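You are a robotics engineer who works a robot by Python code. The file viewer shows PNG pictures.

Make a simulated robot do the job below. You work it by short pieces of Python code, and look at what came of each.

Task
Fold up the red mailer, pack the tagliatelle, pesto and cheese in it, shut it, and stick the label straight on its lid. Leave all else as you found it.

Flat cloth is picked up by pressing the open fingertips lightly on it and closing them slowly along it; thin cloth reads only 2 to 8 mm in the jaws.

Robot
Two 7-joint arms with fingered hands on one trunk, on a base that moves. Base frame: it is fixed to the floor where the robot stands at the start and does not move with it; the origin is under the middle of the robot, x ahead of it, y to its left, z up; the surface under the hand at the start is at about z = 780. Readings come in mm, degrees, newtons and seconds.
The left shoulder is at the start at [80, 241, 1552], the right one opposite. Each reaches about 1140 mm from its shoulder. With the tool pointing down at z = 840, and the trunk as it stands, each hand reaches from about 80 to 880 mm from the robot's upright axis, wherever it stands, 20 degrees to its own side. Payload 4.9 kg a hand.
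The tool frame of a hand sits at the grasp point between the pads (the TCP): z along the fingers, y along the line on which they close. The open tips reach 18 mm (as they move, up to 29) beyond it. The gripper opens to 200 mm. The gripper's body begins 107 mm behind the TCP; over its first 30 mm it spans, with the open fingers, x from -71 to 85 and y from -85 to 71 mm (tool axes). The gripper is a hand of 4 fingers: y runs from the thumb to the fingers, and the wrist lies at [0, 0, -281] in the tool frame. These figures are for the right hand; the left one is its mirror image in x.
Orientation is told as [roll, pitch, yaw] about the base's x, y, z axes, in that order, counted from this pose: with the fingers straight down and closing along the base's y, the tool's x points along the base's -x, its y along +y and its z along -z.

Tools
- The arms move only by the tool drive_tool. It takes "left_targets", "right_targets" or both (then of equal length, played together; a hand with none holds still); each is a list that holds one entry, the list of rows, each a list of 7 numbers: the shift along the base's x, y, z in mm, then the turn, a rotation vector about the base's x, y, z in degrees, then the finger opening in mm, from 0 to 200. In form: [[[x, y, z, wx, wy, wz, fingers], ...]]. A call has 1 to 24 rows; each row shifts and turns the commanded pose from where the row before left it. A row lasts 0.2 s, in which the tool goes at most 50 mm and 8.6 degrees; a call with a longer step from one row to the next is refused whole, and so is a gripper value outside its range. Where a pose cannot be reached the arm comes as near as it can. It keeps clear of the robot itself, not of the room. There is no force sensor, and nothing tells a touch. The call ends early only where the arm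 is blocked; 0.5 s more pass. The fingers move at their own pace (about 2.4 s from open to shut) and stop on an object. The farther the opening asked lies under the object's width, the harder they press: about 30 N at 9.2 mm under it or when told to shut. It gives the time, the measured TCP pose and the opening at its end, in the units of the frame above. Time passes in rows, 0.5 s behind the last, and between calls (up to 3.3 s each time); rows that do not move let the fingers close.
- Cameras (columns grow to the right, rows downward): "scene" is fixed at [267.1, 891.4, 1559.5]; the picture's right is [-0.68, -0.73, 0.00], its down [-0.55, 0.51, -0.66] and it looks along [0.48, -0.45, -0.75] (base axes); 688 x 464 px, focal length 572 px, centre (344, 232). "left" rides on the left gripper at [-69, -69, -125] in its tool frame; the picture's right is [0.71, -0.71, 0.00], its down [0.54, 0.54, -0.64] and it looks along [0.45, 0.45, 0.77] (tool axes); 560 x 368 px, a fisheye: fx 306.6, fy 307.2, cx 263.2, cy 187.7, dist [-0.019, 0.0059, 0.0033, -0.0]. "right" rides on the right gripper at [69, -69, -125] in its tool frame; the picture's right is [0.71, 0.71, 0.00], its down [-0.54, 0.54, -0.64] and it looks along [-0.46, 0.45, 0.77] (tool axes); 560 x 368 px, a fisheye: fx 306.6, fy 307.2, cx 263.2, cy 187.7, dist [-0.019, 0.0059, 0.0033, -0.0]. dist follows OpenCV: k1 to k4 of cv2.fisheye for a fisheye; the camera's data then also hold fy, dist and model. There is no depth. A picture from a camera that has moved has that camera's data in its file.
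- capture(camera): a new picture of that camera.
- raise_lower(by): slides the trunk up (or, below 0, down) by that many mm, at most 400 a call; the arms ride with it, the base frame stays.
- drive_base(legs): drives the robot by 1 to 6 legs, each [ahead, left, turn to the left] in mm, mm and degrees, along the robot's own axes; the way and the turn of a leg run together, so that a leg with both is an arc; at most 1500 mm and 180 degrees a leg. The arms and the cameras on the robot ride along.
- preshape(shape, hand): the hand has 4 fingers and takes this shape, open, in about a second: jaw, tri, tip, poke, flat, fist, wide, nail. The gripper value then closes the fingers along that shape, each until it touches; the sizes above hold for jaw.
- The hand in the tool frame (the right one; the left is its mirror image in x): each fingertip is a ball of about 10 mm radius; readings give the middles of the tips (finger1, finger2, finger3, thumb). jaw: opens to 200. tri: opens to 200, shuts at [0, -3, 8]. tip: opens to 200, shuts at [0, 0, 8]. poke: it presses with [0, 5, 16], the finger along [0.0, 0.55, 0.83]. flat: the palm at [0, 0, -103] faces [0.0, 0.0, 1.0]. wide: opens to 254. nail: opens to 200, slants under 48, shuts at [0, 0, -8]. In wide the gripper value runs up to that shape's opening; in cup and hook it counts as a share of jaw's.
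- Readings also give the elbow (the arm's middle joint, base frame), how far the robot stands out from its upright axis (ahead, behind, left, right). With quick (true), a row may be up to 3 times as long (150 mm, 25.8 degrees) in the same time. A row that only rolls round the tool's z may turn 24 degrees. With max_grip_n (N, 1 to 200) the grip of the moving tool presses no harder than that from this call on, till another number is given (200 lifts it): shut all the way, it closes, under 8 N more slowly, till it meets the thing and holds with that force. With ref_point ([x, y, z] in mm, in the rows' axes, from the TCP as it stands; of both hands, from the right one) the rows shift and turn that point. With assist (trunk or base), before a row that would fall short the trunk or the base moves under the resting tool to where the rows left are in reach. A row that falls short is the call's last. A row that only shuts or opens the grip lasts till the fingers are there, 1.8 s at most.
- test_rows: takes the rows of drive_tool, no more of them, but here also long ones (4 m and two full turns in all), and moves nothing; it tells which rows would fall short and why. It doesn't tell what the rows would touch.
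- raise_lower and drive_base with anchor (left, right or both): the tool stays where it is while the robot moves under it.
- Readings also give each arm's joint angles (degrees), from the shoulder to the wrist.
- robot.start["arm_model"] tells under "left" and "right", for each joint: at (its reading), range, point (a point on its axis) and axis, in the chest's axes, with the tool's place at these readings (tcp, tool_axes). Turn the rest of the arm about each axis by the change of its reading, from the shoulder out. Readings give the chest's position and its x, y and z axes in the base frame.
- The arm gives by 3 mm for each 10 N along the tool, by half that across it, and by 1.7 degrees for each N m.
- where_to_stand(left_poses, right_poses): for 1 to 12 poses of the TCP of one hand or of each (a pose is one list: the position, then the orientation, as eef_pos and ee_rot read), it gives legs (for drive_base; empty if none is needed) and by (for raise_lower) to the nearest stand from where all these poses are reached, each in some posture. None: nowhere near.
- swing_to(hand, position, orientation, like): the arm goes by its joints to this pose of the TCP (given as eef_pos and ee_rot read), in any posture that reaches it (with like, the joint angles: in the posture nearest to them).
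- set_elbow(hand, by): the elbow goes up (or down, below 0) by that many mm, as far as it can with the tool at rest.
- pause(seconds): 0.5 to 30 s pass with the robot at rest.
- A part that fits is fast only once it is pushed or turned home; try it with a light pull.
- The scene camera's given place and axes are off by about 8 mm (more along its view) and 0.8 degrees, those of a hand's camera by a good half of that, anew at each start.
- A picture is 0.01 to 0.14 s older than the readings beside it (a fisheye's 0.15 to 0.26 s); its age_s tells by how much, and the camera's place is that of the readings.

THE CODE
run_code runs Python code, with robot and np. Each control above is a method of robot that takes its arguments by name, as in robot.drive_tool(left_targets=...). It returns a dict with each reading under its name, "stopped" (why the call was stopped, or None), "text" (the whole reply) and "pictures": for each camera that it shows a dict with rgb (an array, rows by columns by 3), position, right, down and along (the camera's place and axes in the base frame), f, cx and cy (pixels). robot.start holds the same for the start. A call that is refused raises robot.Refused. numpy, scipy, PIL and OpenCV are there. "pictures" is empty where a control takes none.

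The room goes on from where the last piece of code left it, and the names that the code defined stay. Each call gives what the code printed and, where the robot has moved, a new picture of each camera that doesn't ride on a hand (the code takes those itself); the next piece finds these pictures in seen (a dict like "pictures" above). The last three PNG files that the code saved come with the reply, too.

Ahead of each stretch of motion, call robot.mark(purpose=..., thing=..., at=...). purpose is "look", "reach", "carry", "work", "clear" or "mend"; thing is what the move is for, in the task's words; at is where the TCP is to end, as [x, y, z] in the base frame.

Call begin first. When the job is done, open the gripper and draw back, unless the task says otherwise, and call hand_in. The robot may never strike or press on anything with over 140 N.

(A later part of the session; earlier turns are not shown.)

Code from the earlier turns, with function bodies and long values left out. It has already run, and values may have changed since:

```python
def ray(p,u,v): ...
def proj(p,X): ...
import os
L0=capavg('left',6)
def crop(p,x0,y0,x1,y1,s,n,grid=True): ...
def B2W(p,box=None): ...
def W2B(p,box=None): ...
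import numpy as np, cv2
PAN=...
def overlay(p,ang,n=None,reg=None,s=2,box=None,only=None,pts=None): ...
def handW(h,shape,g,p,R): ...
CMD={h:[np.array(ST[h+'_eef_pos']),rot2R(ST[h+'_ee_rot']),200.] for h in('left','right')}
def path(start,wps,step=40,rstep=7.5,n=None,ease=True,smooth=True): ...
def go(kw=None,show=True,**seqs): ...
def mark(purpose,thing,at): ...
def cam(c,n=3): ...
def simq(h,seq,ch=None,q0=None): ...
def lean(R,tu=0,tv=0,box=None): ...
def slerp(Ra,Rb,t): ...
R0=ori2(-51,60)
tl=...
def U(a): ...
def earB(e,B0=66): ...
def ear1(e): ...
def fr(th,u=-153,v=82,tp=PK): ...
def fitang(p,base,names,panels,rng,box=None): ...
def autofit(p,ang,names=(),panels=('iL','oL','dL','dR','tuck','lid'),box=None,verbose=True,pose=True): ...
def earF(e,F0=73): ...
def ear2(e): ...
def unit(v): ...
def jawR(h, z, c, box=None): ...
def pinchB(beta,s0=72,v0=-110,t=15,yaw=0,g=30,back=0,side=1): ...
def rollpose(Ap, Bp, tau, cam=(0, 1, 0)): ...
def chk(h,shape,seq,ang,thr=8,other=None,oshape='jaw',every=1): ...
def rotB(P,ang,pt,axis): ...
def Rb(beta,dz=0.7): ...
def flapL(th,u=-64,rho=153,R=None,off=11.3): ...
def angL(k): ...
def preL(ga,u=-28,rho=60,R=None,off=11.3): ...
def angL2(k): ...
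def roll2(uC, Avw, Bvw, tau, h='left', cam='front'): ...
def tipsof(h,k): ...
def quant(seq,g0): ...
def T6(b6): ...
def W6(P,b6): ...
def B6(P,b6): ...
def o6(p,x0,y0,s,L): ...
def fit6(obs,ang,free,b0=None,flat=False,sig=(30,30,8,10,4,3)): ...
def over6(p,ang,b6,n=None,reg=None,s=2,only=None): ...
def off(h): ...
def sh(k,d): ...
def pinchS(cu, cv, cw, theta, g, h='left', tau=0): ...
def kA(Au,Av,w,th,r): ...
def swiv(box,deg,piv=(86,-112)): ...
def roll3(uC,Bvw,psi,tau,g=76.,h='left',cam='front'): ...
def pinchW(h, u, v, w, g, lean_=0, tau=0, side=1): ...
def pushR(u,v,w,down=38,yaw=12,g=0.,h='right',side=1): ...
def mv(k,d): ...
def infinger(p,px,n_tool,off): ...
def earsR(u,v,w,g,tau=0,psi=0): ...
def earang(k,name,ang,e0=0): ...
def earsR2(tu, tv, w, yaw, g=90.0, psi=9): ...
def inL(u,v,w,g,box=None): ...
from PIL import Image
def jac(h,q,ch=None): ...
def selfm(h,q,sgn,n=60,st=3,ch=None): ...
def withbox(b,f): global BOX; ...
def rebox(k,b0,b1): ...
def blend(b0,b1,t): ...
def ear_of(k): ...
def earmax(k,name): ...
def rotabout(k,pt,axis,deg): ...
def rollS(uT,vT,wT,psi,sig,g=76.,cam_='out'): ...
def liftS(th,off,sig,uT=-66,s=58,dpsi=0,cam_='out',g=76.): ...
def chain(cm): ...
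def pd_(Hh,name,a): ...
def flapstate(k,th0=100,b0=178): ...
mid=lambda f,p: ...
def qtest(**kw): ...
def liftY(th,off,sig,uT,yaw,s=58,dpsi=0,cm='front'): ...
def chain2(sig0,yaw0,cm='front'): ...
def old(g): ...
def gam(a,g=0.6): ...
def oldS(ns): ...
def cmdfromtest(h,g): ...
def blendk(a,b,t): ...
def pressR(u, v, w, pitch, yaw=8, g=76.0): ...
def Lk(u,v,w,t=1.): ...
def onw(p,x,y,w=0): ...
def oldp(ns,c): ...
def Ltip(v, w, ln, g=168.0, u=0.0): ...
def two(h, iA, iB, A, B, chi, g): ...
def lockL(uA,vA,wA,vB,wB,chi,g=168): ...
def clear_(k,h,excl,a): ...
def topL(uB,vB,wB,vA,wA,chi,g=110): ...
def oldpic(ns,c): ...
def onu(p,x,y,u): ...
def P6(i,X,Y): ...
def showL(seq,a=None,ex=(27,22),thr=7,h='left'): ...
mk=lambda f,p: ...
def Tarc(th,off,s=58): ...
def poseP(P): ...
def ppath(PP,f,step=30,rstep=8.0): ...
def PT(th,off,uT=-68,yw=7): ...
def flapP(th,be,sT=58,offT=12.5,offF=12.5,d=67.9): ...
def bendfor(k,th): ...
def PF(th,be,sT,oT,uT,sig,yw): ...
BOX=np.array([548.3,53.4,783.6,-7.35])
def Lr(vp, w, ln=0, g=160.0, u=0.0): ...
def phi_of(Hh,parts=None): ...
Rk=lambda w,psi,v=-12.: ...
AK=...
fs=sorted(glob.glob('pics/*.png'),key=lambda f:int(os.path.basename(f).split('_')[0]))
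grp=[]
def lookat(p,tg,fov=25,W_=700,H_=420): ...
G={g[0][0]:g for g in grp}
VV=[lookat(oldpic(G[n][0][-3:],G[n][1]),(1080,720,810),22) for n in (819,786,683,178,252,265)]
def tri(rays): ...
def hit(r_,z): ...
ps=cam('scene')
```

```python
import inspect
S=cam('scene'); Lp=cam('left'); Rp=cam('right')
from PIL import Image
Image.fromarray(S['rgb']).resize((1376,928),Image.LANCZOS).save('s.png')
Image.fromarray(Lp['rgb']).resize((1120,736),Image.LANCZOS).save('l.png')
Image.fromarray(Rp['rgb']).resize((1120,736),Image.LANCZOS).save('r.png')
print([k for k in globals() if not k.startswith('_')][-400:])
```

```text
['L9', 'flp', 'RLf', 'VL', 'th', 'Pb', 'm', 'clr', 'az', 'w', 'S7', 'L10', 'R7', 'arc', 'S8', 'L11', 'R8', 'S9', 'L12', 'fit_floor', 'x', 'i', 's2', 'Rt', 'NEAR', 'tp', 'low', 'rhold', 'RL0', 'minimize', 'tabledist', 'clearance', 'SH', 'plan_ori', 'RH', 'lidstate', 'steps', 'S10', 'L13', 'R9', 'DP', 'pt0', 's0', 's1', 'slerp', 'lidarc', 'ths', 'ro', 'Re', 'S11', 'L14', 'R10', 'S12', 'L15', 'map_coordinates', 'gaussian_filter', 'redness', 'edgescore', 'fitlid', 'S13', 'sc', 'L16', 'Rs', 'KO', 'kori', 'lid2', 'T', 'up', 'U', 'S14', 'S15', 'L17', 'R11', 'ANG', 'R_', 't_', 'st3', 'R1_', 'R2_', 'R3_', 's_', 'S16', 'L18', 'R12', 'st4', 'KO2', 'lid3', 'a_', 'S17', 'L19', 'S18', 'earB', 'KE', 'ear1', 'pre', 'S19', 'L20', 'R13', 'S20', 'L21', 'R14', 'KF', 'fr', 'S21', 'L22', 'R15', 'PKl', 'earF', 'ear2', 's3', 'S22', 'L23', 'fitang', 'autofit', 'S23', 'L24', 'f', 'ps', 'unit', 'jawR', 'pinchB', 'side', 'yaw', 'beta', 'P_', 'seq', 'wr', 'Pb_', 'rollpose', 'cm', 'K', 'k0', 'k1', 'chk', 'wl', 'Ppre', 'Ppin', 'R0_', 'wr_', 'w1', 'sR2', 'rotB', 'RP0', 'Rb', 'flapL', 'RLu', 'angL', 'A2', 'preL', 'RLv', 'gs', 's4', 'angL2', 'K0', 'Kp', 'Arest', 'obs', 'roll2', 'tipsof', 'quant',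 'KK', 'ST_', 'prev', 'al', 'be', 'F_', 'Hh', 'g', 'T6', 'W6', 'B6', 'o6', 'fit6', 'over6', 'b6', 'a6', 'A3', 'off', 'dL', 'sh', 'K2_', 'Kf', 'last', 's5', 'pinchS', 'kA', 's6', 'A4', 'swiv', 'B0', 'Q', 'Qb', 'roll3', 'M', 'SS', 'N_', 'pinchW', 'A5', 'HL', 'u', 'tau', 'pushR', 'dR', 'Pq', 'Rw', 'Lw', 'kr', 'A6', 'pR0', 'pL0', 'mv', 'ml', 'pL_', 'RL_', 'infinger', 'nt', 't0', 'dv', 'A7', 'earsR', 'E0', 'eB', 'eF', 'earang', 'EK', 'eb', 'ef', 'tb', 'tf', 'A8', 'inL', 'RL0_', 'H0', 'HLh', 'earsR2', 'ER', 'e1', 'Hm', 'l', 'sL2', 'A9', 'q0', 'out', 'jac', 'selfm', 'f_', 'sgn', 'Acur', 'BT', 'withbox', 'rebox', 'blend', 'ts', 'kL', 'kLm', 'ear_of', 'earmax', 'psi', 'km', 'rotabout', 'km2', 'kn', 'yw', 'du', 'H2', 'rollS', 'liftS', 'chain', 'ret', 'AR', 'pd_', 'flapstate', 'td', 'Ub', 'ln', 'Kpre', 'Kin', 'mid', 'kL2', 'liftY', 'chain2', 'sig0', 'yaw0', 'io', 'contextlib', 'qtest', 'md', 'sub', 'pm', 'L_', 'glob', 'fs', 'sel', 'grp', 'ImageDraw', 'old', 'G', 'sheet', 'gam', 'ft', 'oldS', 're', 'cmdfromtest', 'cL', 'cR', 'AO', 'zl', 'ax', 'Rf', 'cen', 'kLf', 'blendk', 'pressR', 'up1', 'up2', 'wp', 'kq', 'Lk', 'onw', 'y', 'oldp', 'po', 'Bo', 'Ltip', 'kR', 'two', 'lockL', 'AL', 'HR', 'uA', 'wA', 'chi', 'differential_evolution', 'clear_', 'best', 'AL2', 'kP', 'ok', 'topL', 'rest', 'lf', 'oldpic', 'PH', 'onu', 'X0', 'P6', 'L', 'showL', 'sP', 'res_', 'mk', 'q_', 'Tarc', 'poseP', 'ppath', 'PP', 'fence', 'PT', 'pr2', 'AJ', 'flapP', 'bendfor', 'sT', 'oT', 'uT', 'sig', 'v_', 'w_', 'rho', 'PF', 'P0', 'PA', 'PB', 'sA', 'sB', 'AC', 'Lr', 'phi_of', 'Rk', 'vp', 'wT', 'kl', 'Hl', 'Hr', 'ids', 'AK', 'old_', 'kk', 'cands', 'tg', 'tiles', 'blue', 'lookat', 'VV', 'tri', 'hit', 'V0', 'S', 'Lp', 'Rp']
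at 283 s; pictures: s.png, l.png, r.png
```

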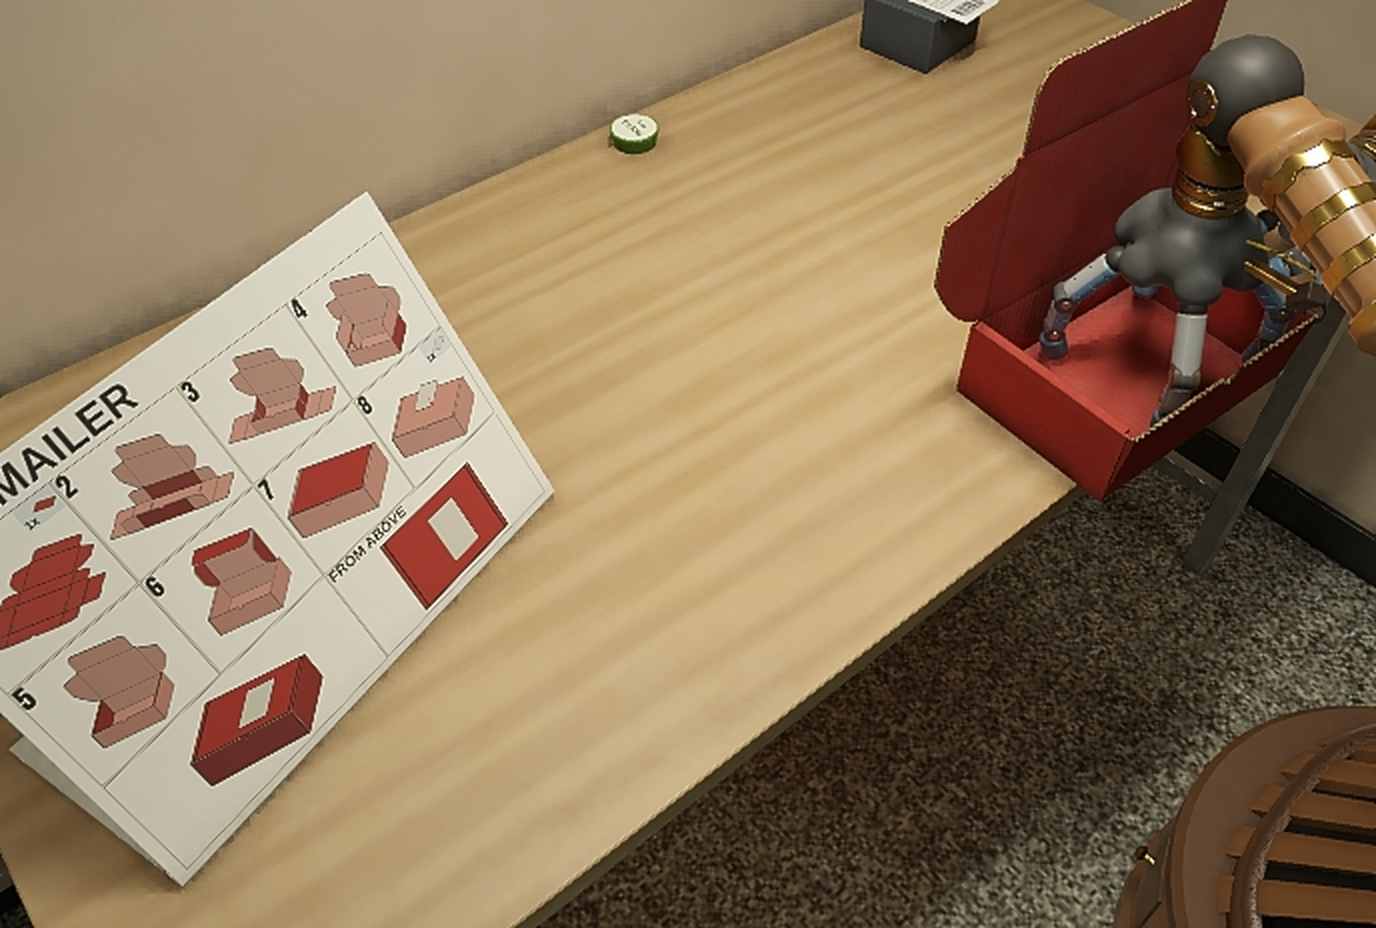

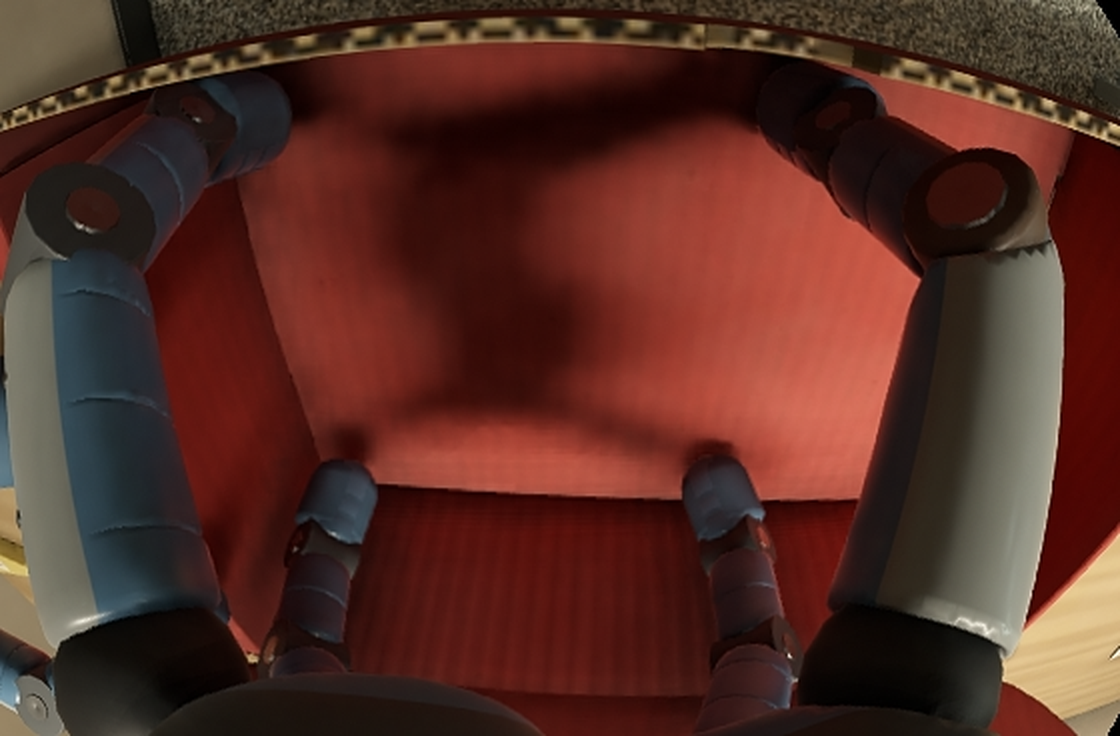

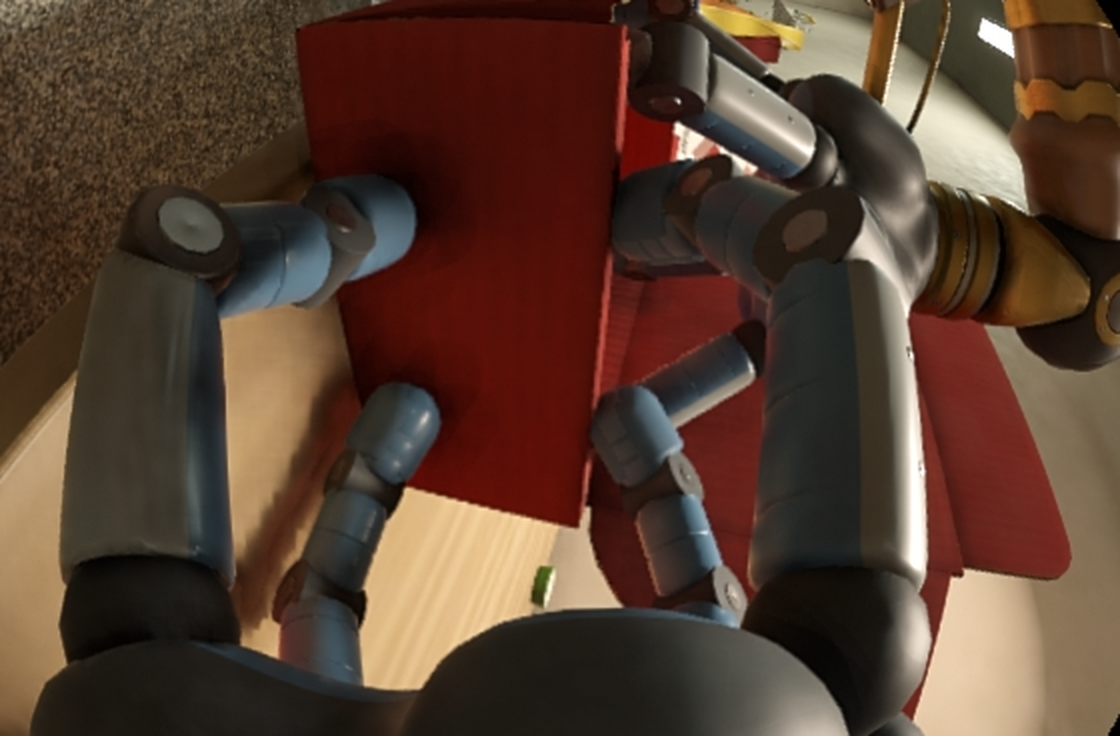

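```python
S=cam('scene',8)
crop(S,295,45,340,85,20,'a.png',False)
crop(S,420,0,520,45,11,'b.png',False)
print(len(old), type(old), list(old)[:5] if not isinstance(old,list) else old[:3])
```

```text
Traceback (most recent call last):
  File "code211", line 4, in <module>
    print(len(old), type(old), list(old)[:5] if not isinstance(old,list) else old[:3])
          ~~~^^^^^
TypeError: object of type 'function' has no len()
at 283 s; pictures: a.png, b.png
```

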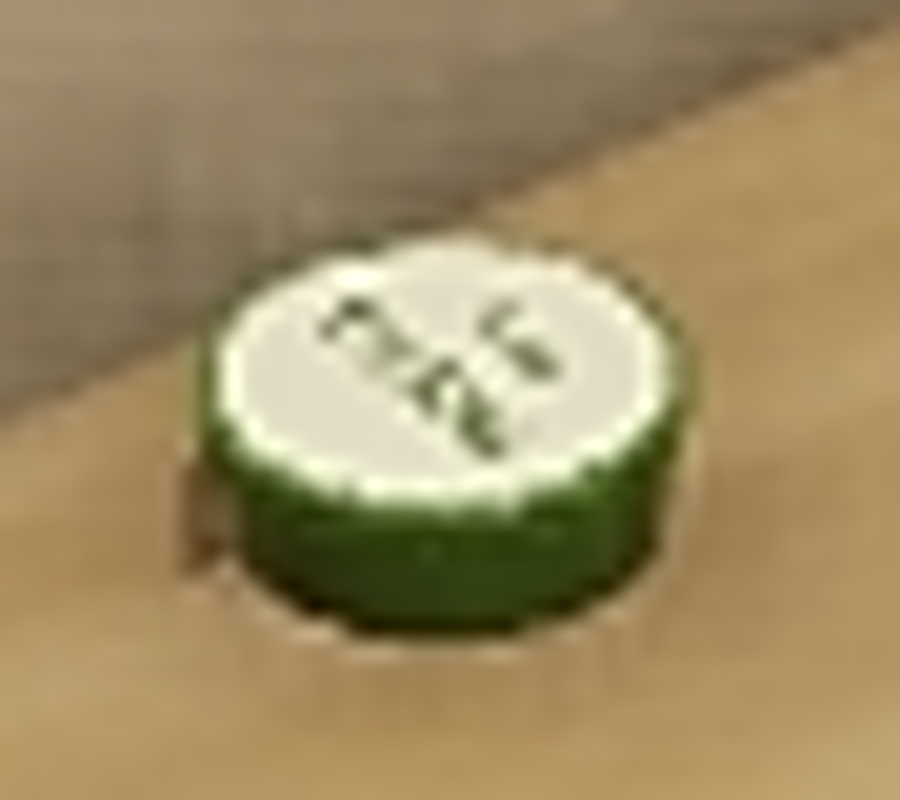

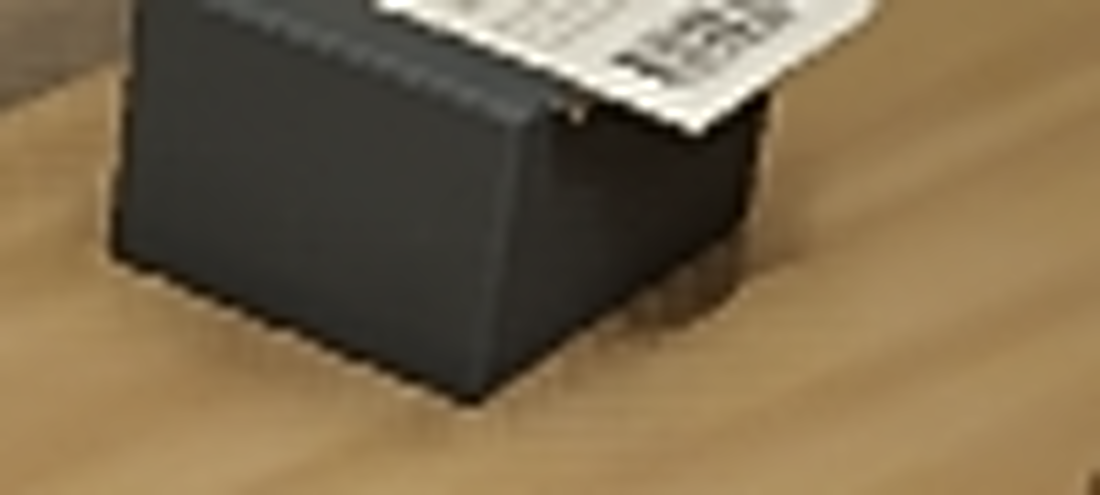

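```python
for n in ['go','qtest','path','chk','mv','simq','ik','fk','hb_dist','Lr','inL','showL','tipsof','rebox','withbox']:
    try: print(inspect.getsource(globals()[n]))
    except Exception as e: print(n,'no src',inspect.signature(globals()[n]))
print({k:(np.round(np.array(v[-1]),0).tolist() if False else '') for k,v in PAN.items()})
for k in ['lid','tuck','dL','dR','F','B']: print(k,PAN[k])
```

```text
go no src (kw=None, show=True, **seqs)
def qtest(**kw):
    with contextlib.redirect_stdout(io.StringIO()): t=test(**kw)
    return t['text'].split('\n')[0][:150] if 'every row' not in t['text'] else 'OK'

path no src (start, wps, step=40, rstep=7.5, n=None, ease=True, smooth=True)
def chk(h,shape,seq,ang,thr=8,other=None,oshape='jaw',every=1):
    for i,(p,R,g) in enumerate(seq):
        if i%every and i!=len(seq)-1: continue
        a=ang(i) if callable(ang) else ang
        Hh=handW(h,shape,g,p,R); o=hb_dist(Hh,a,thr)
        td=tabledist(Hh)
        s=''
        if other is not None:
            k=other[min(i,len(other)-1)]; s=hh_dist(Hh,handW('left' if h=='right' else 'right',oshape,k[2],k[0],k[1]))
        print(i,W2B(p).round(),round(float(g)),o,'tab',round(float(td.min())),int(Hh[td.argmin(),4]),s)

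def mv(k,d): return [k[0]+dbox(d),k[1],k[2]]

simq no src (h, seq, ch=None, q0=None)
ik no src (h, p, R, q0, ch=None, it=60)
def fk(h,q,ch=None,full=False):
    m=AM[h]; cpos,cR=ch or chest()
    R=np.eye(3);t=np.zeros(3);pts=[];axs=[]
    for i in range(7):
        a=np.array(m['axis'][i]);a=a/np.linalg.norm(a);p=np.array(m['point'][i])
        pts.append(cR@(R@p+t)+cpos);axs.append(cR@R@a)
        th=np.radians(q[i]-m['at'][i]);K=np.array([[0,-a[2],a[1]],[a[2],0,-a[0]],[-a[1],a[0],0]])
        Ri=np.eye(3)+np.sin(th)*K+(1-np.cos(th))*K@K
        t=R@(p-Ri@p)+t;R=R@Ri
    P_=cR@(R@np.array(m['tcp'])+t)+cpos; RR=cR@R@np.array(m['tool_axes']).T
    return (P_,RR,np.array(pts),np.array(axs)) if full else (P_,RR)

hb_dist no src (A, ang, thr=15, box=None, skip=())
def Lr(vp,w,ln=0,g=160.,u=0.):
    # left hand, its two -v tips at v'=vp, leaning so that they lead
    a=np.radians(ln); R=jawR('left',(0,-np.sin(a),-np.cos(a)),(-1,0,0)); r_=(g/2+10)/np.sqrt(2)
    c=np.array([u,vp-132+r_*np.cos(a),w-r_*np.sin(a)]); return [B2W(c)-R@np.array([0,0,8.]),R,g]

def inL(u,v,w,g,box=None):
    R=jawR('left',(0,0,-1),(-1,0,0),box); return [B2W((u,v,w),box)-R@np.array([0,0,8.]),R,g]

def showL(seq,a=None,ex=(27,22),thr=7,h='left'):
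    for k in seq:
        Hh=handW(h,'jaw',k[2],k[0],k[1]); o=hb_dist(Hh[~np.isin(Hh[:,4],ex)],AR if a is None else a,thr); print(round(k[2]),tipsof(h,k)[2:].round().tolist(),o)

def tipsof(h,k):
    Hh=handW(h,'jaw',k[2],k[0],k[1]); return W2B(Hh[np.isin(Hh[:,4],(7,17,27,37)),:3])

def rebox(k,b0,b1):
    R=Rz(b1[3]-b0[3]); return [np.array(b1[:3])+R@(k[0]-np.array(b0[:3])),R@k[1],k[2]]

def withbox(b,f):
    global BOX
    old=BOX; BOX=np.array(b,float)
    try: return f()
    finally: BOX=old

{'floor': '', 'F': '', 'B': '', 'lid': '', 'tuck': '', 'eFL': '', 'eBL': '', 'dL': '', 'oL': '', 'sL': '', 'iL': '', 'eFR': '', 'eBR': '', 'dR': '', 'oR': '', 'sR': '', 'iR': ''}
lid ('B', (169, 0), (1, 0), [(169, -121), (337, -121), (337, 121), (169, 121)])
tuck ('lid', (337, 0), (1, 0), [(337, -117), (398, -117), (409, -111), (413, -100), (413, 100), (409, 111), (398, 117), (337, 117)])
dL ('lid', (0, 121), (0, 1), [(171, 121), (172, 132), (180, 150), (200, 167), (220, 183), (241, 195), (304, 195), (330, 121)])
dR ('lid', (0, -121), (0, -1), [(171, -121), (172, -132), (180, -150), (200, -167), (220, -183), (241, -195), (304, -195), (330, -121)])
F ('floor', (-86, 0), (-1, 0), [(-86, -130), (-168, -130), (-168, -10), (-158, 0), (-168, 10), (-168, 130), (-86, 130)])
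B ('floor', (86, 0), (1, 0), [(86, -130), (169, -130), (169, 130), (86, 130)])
at 283 s; pictures: none, as the robot has not moved
```

```python
k0=CMD['right']
k1=mv(k0,(0,-6,18)); k2=mv(k0,(0,-45,34))
k3=[np.array([535.,-215,925]),slerp(k0[1],jawR('right',(0.15,0.5,-0.85),(-1,0,0)),0.4),76.]
sR=path(k0,[k1,k2,k3],step=30,rstep=7)
chk('right','jaw',sR,AK,thr=10,other=[CMD['left']])
print(qtest(right=sR))
r_=simq('right',sR); print(type(r_), np.round(r_[-1] if not isinstance(r_,tuple) else r_[0][-1]))
```

```text
0 [  -0. -148.   66.] 76 {'eFR': (6.2, 7), 'eBR': (8.3, 27), 'oR': (1.0, 7), 'sR': (-0.6, 7), 'iR': (1.8, 7)} tab 17 21 (23.9, 17, 10)
1 [  -1. -168.   79.] 76 {} tab 30 21 (42.4, 17, 10)
2 [   1. -195.   89.] 76 {} tab 40 21 (67.4, 17, 10)
3 [   5. -218.  102.] 76 {} tab 55 31 (89.0, 17, 10)
4 [  10. -240.  117.] 76 {} tab 72 31 (107.2, 7, 50)
5 [  17. -260.  134.] 76 {} tab 92 31 (123.1, 7, 50)
6 [  21. -268.  141.] 76 {} tab 100 37 (129.7, 7, 50)
OK
<class 'numpy.ndarray'> [-74. -19.  84. 104.  75. -91. -35.   0.]
at 283 s; pictures: scene
```

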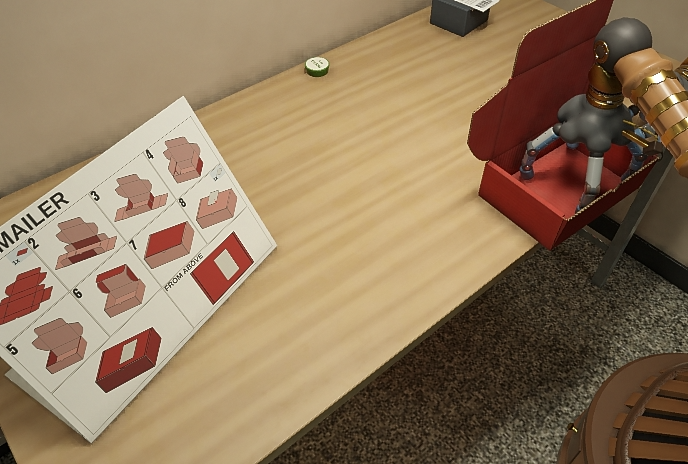

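```python
k1=mv(k0,(0,-3,19))
sR=[k1]+path(k1,[k2,k3],step=30,rstep=7)
print(qtest(right=sR))
mark('clear','red mailer, right wall',k3[0])
go(right=sR)
Lp=cam('left'); Rp=cam('right')
Image.fromarray(gam(Lp['rgb']) if False else Lp['rgb']).resize((1120,736),Image.LANCZOS).save('l.png')
Image.fromarray(Rp['rgb']).resize((1120,736),Image.LANCZOS).save('r.png')
```

```text
OK
["right joints allow a turn about the tool's z of: [220.0, -140.0]"]
t 285.9 stopped None base [1.1, 3.2, -0.0] chest [3.2, -2.0, 1463.1]
left p [541.6  15.  808.7] box [ -1.7 -38.9  25.1] err [-0.4 -1.  -1.3] rerr [ 0.1  0.2 -0.1] g 160.0 
   q [-20.7, 6.9, -2.9, 98.2, 5.3, -103.6, -27.4] elbow [167.5, 207.5, 1025.1] 
   tips [[-89.3, 0.0, 8.4], [0.4, 90.7, 8.1], [89.0, -1.1, 7.4], [0.3, -90.4, 8.5]]
right p [ 536.  -215.2  925.9] box [  22.2 -268.   142.3] err [ 1.  -0.2  0.9] rerr [-0.  -0.  -0.1] g 76.3 
   q [-73.1, -19.4, 82.8, 105.1, 74.7, -91.3, -34.9] elbow [79.9, -391.5, 1038.9] 
   tips [[47.0, 0.3, 8.4], [-0.2, 47.4, 8.1], [-48.0, -0.5, 8.1], [-0.3, -47.5, 8.1]]
at 286 s; pictures: scene, l.png, r.png
```

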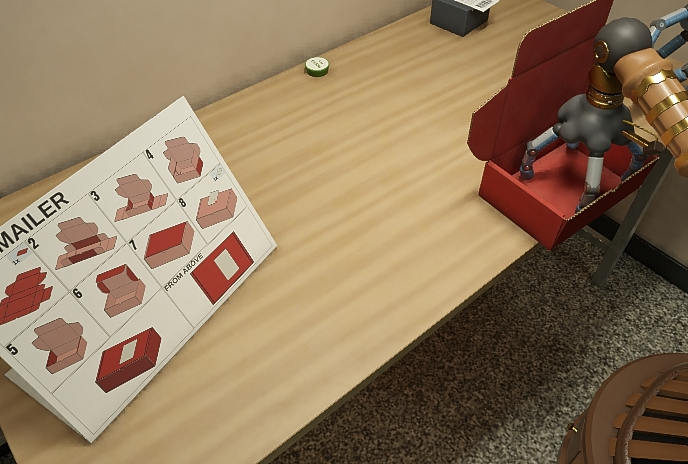

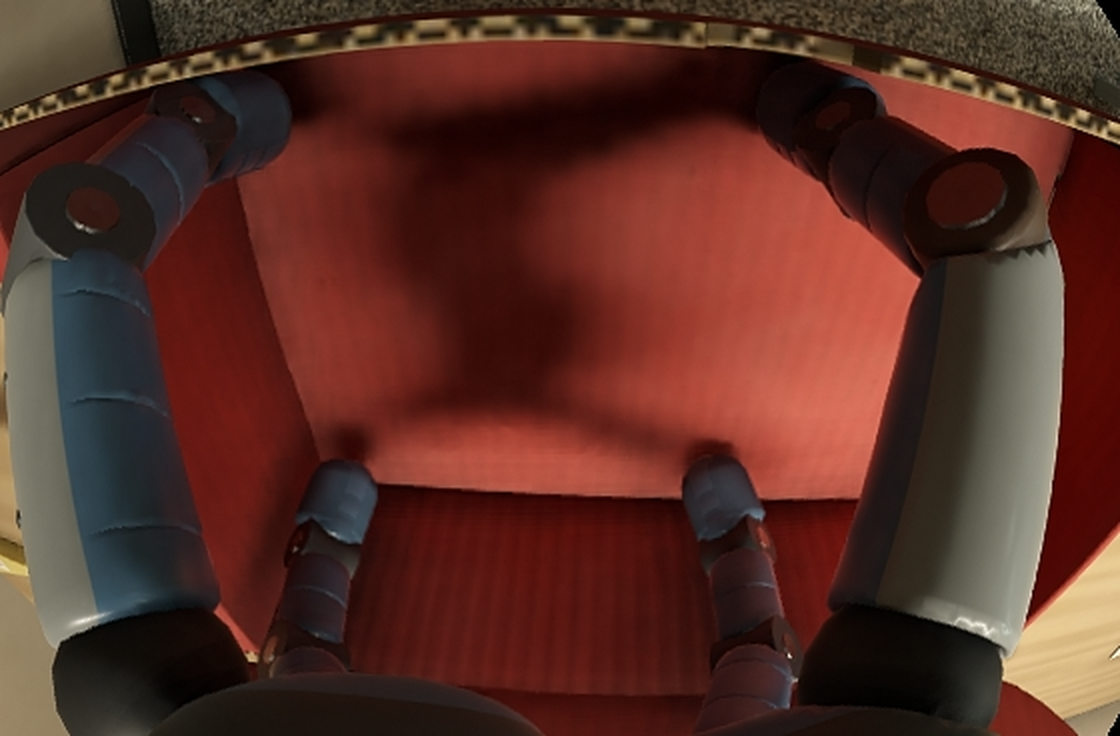

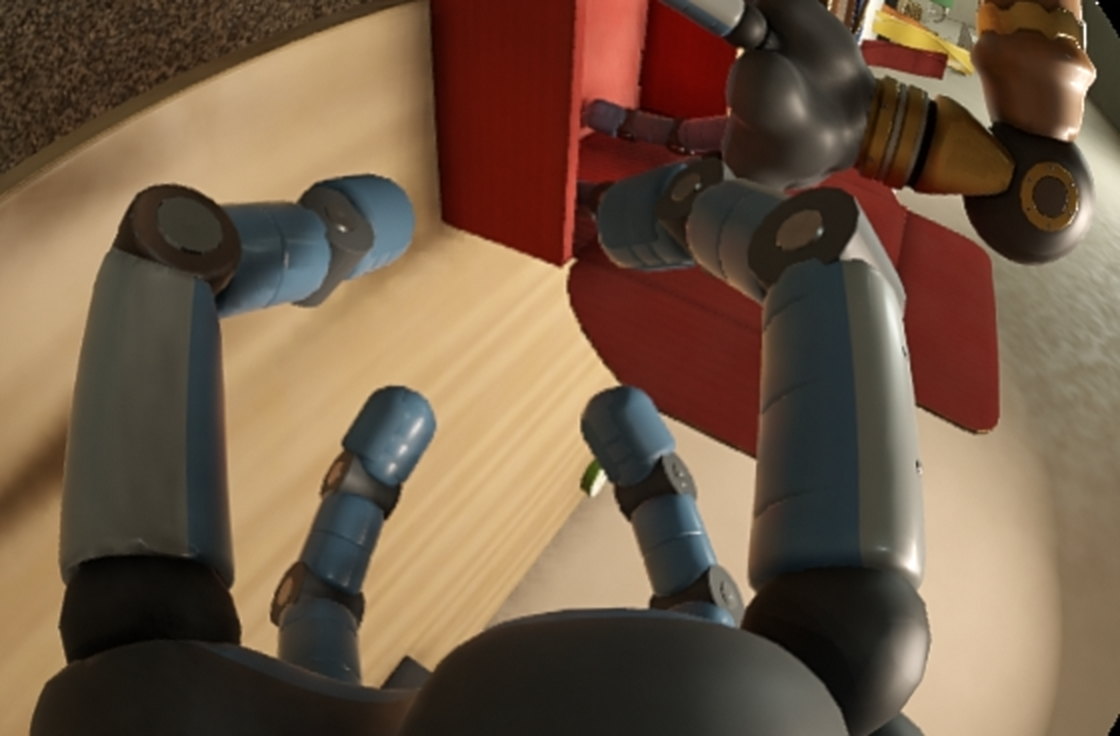

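```python
for g in (150,160,170):
  for ln in (0,6):
    R_=lean(jawR('left',(0,0,-1),(-1,0,0)),0,0) if ln==0 else jawR('left',(np.sin(np.radians(ln)),0,-np.cos(np.radians(ln))),(-1,0,0))
    k=[B2W((8,0,20))-R_@np.array([0,0,8.]),R_,g]
    H_=handW('left','jaw',g,k[0],k[1]); Hb=W2B(H_[:,:3]); 
    m=Hb[:,2]<84
    e=Hb[:,0]+H_[:,3]
    print(g,ln,'back', [(int(H_[i,4]),round(Hb[i,2]),round(e[i],1)) for i in np.where(H_[:,4]<50)[0] if Hb[i,0]>20 and Hb[i,1]>0], 'front',round((Hb[m,0]-H_[m,3]).min(),1))
```

```text
150 0 back [(20, 143, np.float64(57.4)), (20, 134, np.float64(61.8)), (20, 125, np.float64(66.3)), (20, 115, np.float64(70.7)), (20, 106, np.float64(75.1)), (20, 97, np.float64(79.6)), (20, 88, np.float64(84.0)), (21, 77, np.float64(84.2)), (21, 67, np.float64(84.4)), (21, 57, np.float64(84.6)), (21, 47, np.float64(84.8)), (22, 38, np.float64(82.2)), (22, 29, np.float64(80.2)), (27, 20, np.float64(78.1))] front -68.8
150 6 back [(20, 146, np.float64(44.3)), (20, 138, np.float64(49.7)), (20, 129, np.float64(55.1)), (20, 120, np.float64(60.5)), (20, 112, np.float64(65.8)), (20, 103, np.float64(71.2)), (20, 94, np.float64(76.6)), (21, 84, np.float64(77.9)), (21, 74, np.float64(79.1)), (21, 64, np.float64(80.4)), (21, 53, np.float64(81.6)), (22, 44, np.float64(80.0)), (22, 35, np.float64(78.9)), (27, 26, np.float64(77.8))] front -74.7
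160 0 back [(20, 143, np.float64(57.4)), (20, 134, np.float64(61.9)), (20, 125, np.float64(66.4)), (20, 116, np.float64(71.0)), (20, 106, np.float64(75.5)), (20, 97, np.float64(80.0)), (20, 88, np.float64(84.5)), (21, 78, np.float64(85.1)), (21, 68, np.float64(85.7)), (21, 57, np.float64(86.2)), (21, 47, np.float64(86.8)), (22, 38, np.float64(84.8)), (22, 29, np.float64(83.2)), (27, 20, np.float64(81.6))] front -70.8
160 6 back [(20, 146, np.float64(44.3)), (20, 138, np.float64(49.8)), (20, 129, np.float64(55.2)), (20, 120, np.float64(60.7)), (20, 112, np.float64(66.1)), (20, 103, np.float64(71.6)), (20, 95, np.float64(77.0)), (21, 85, np.float64(78.7)), (21, 74, np.float64(80.3)), (21, 64, np.float64(82.0)), (21, 54, np.float64(83.6)), (22, 45, np.float64(82.5)), (22, 36, np.float64(81.9)), (27, 27, np.float64(81.3))] front -75.3
170 0 back [(20, 143, np.float64(57.4)), (20, 134, np.float64(62.0)), (20, 125, np.float64(66.5)), (20, 116, np.float64(71.1)), (20, 107, np.float64(75.6)), (20, 97, np.float64(80.2)), (20, 88, np.float64(84.7)), (21, 78, np.float64(85.7)), (21, 68, np.float64(86.7)), (21, 58, np.float64(87.7)), (21, 48, np.float64(88.7)), (22, 38, np.float64(87.2)), (22, 29, np.float64(86.2)), (27, 20, np.float64(85.2))] front -72.7
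170 6 back [(20, 146, np.float64(44.3)), (20, 138, np.float64(49.8)), (20, 129, np.float64(55.3)), (20, 121, np.float64(60.8)), (20, 112, np.float64(66.3)), (20, 103, np.float64(71.8)), (20, 95, np.float64(77.2)), (21, 85, np.float64(79.3)), (21, 75, np.float64(81.3)), (21, 65, np.float64(83.4)), (21, 55, np.float64(85.4)), (22, 46, np.float64(84.9)), (22, 36, np.float64(84.8)), (27, 27, np.float64(84.8))] front -75.5
at 286 s; pictures: none, as the robot has not moved
```

```python
print(type(L0), L0['position'], L0['along'])
Image.fromarray(L0['rgb']).resize((1120,736),Image.LANCZOS).save('l.png')
c=[]
for n,v in list(globals().items()):
    if isinstance(v,dict) and 'rgb' in v and 'along' in v and v['rgb'].shape[1]==560:
        d=np.array([0,0,760.])-np.array(v['position']); a=np.degrees(np.arccos(d@np.array(v['along'])/np.linalg.norm(d)))
        c.append((round(a),n))
print(sorted(c)[:8])
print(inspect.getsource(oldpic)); 
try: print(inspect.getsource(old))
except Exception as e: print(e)
print(fs[:5],len(fs))
```

```text
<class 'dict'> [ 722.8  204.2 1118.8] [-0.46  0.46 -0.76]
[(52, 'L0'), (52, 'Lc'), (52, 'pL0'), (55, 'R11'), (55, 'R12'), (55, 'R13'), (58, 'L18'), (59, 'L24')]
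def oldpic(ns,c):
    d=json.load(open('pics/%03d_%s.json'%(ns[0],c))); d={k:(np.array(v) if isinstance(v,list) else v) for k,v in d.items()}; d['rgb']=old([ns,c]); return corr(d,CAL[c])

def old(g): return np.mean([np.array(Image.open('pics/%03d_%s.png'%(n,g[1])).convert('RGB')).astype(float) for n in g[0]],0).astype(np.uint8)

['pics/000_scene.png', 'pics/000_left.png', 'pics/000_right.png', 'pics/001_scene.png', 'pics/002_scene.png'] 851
at 286 s; pictures: l.png
```

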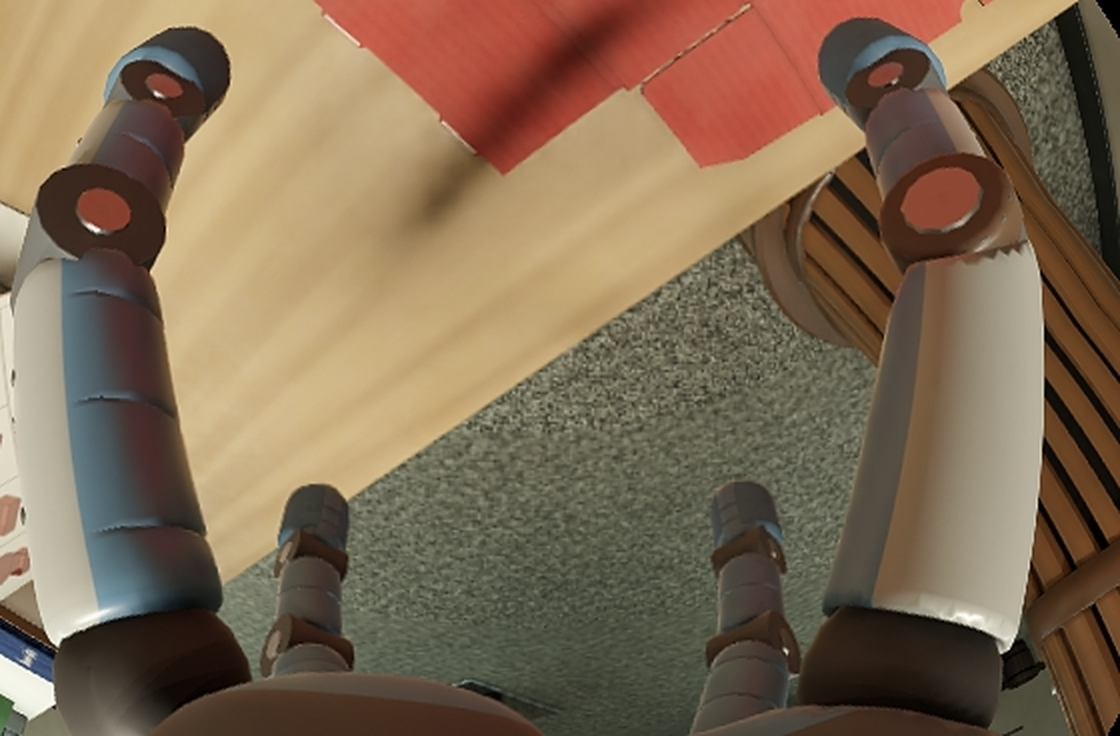

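```python
def tang(p,x,y,c=(0,0)):
    r=ray(p,x,y); d=np.array(r[1] if isinstance(r,tuple) else r); o=np.array(p['position'])
    t=-((o[:2]-c)@d[:2])/(d[:2]@d[:2]); q=o+t*d; return np.hypot(*(q[:2]-c)).round(), q.round()
for x,y in [(745,235),(790,320),(810,262),(872,360),(1045,668),(1000,130),(1060,215),(1118,290),(985,72)]:
    print((x,y),tang(L0,x/2,y/2))
import json
c=[]
for f_ in fs:
    if 'scene' in f_: continue
    try: d=json.load(open(f_.replace('.png','.json')))
    except: continue
    v=np.array([100,0,760.])-np.array(d['position']); a=np.degrees(np.arccos(v@np.array(d['along'])/np.linalg.norm(v))); c.append((round(a),f_))
print(sorted(c)[:30])
```

```text
(745, 235) (np.float64(270.0), array([ 25., 269.,  33.]))
(790, 320) (np.float64(279.0), array([ 29., 278., 333.]))
(810, 262) (np.float64(192.0), array([ -3., 191., 197.]))
(872, 360) (np.float64(197.0), array([ -2., 197., 481.]))
(1045, 668) (np.float64(177.0), array([ -7., 176., 998.]))
(1000, 130) (np.float64(226.0), array([ 124., -189.,  383.]))
(1060, 215) (np.float64(172.0), array([  84., -151.,  553.]))
(1118, 290) (np.float64(148.0), array([  67., -131.,  694.]))
(985, 72) (np.float64(298.0), array([ 188., -231.,  333.]))
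[(51, 'pics/252_right.png'), (51, 'pics/253_right.png'), (51, 'pics/254_right.png'), (51, 'pics/265_right.png'), (51, 'pics/266_right.png'), (51, 'pics/267_right.png'), (51, 'pics/293_right.png'), (51, 'pics/294_right.png'), (52, 'pics/000_left.png'), (52, 'pics/003_left.png'), (52, 'pics/023_left.png'), (52, 'pics/024_left.png'), (52, 'pics/025_left.png'), (52, 'pics/026_left.png'), (52, 'pics/027_left.png'), (52, 'pics/028_left.png'), (53, 'pics/262_left.png'), (53, 'pics/263_left.png'), (53, 'pics/264_left.png'), (53, 'pics/331_left.png'), (53, 'pics/332_left.png'), (53, 'pics/337_left.png'), (53, 'pics/338_left.png'), (53, 'pics/339_left.png'), (59, 'pics/117_right.png'), (59, 'pics/118_right.png'), (59, 'pics/119_right.png'), (64, 'pics/304_right.png'), (64, 'pics/305_right.png'), (64, 'pics/314_right.png')]
at 286 s; pictures: none, as the robot has not moved
```

```python
BN=np.array([750.,36.,783.6,-3.0])
kc=inL(-1,-4,20,160.)
kt=inL(6,0,20,160.)
wps=[kc,kt]
for t in (0.25,0.5,0.75,1.0):
    b=BOX+(BN-BOX)*np.array([t,1-(1-t)**1.6,0,t]); wps.append(rebox(kt,BOX,b))
s1=path(CMD['left'],[kc,kt],step=14,rstep=3,ease=False)
s2=path(kt,wps[2:],step=22,rstep=3)
sL=s1+s2
chk('left','jaw',s1,AK,thr=8)
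print(len(sL),qtest(left=sL))
print(np.round([k[0] for k in sL],0))
```

```text
0 [ -3. -24.  27.] 160 {'floor': (5.4, 27), 'F': (6.2, 31)} tab 8 27 
1 [ -3. -13.  28.] 160 {'floor': (7.6, 27), 'F': (6.3, 31)} tab 10 27 
2 [-2. -5. 28.] 160 {'F': (7.7, 31)} tab 12 27 
3 [ 6. -0. 28.] 160 {'B': (0.8, 21), 'lid': (2.8, 20)} tab 12 17 
15 OK
[[542.  30. 811.]
 [544.  41. 811.]
 [546.  48. 812.]
 [554.  53. 812.]
 [564.  51. 812.]
 [585.  49. 812.]
 [605.  46. 812.]
 [625.  44. 812.]
 [646.  42. 812.]
 [666.  40. 812.]
 [686.  39. 812.]
 [707.  37. 812.]
 [727.  37. 812.]
 [748.  36. 812.]
 [756.  36. 812.]]
at 286 s; pictures: scene
```

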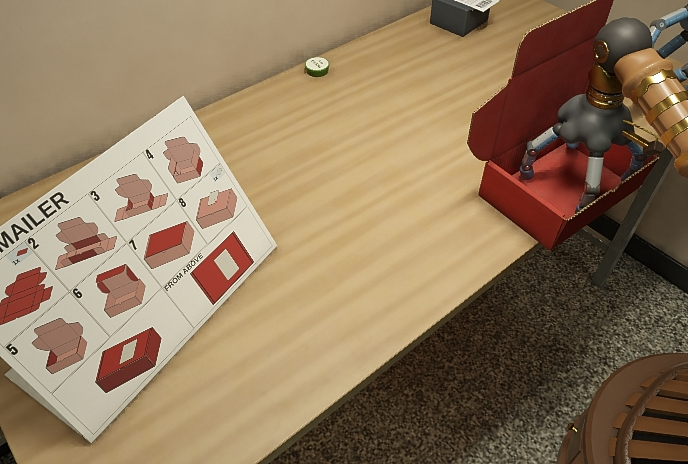

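```python
mark('carry','red mailer',sL[-1][0])
go(left=sL)
BOX=BN.copy()
S=cam('scene'); Lp=cam('left',5)
Image.fromarray(gam(Lp['rgb']) if False else Lp['rgb']).resize((1120,736),Image.LANCZOS).save('l.png')
overlay(S,AK,'s.png',(330,0,640,260),4)
```

```text
["left joints allow a turn about the tool's z of: [150.0, -220.0]"]
t 289.4 stopped None base [1.1, 3.2, -0.0] chest [5.1, -2.5, 1462.9]
left p [756.   37.  812.5] box [208.1  10.3  28.9] err [0.  1.3 0.9] rerr [-0.2  0.2  0. ] g 159.9 
   q [-17.4, 34.7, 1.3, 58.0, -0.5, -92.6, -31.7] elbow [357.4, 155.2, 1116.9] 
   tips [[-89.3, 0.0, 8.4], [0.4, 90.7, 8.1], [89.0, -1.1, 7.4], [0.3, -90.4, 8.5]]
right p [ 536.  -215.1  925.9] box [  22.2 -267.9  142.3] err [ 1.  -0.1  0.9] rerr [-0.3 -0.2  0.1] g 76.3 
   q [-72.7, -19.4, 82.5, 105.3, 74.7, -91.4, -34.9] elbow [77.4, -389.5, 1042.1] 
   tips [[47.0, 0.3, 8.4], [-0.2, 47.4, 8.1], [-48.0, -0.5, 8.1], [-0.3, -47.5, 8.1]]
at 289 s; pictures: scene, l.png, s.png
```

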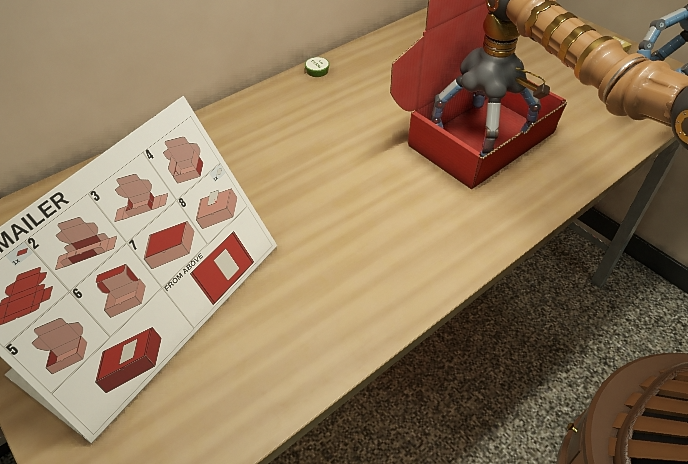

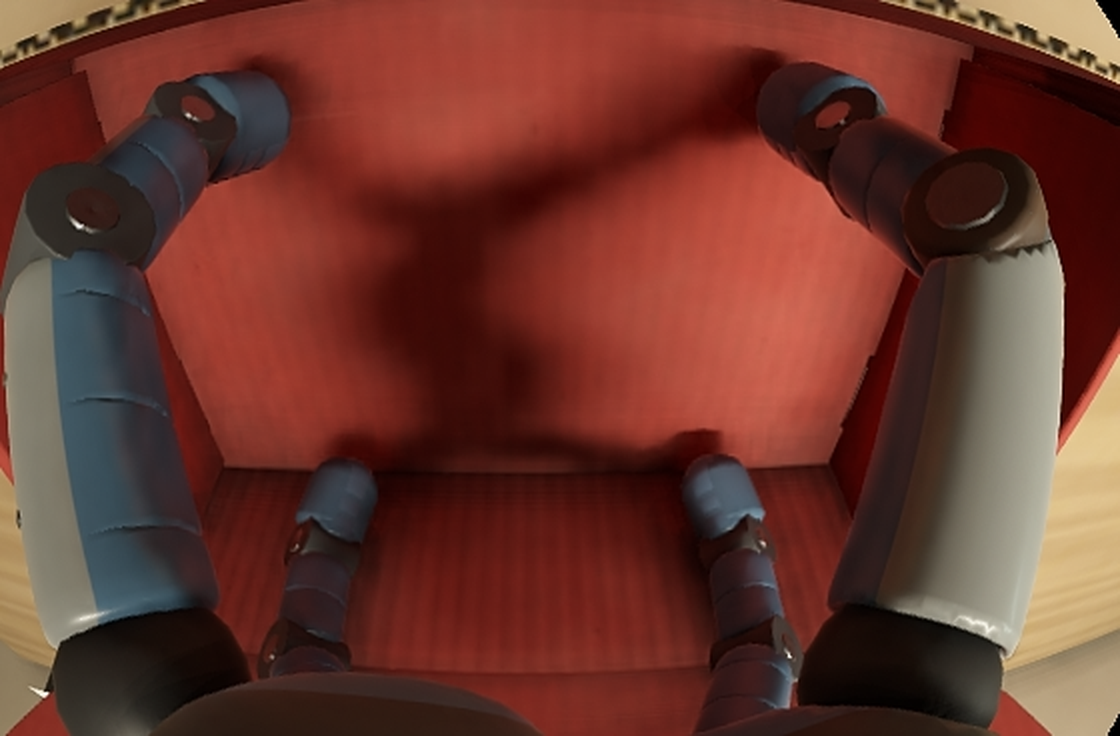

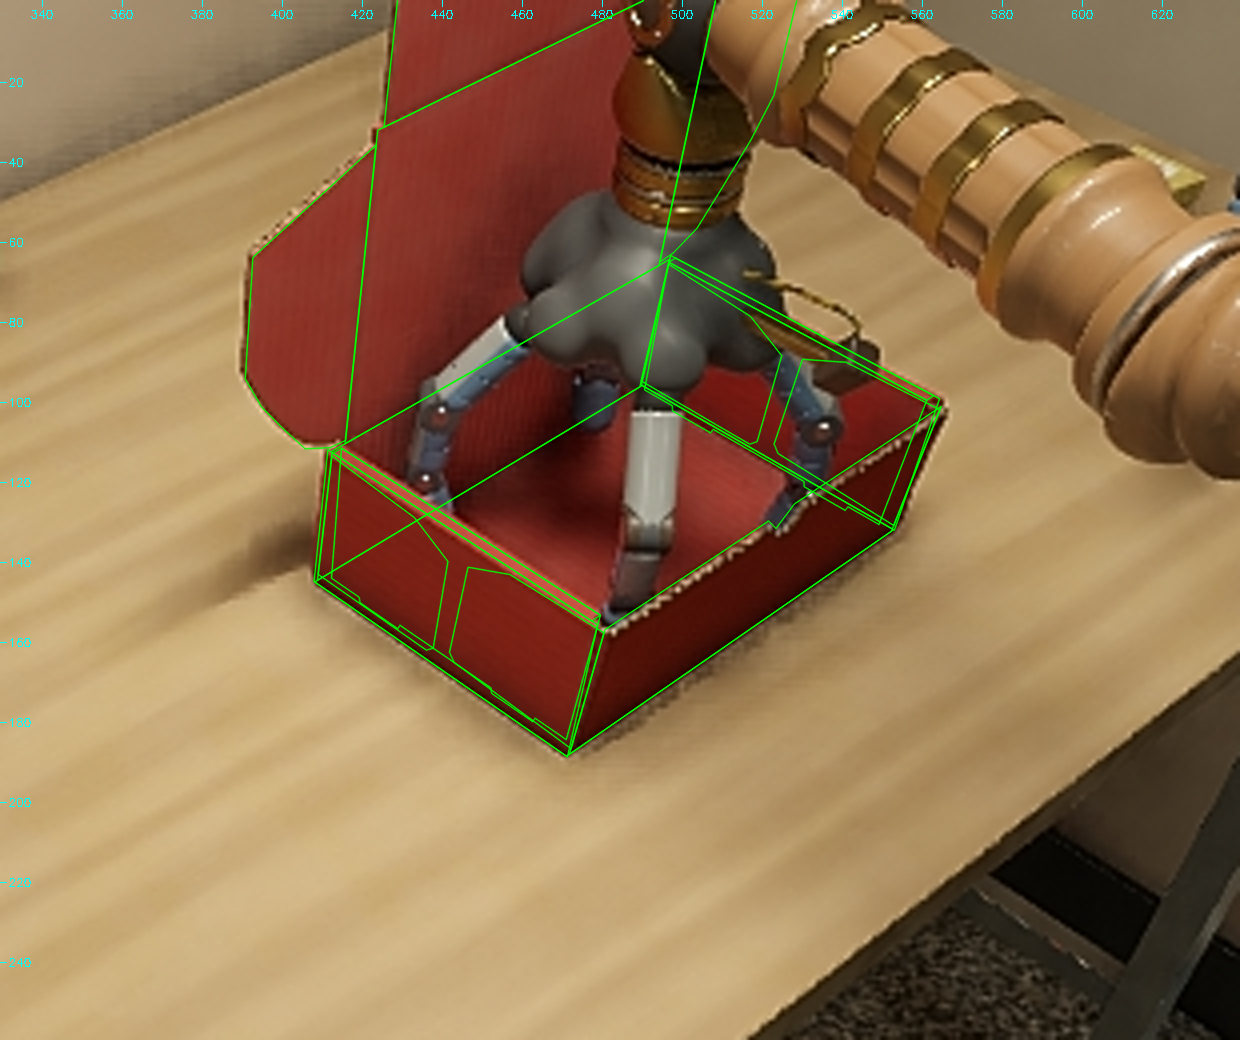

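```python
Lp=cam('left',10)
tl=[]
for (u,v) in [(-55,-123),(45,-123),(-55,123),(45,123)]:
    im,fn=lookat(Lp,B2W((u,v,3)),fov=24,W_=560,H_=420)
    im=np.array(im).astype(float); tl.append((255*(im/255)**0.6).astype(np.uint8))
Image.fromarray(np.vstack([np.hstack(tl[:2]),np.hstack(tl[2:])])).save('a.png')
print(PAN['iL'],PAN['sL'],PAN['oL'])
overlay(Lp,AK,'b.png',(380,0,520,260),5,only=['iL','floor'])
```

```text
('sL', (0, 222), (0, 1), [(-83, 222), (83, 222), (80, 303), (60, 303), (59, 306), (32, 306), (31, 303), (-31, 303), (-32, 306), (-59, 306), (-60, 303), (-80, 303)]) ('oL', (0, 216), (0, 1), [(-83, 216), (83, 216), (83, 222), (-83, 222)]) ('floor', (0, 132), (0, 1), [(-86.5, 132), (86.5, 132), (86.5, 216), (-86.5, 216)])
at 289 s; pictures: a.png, b.png
```

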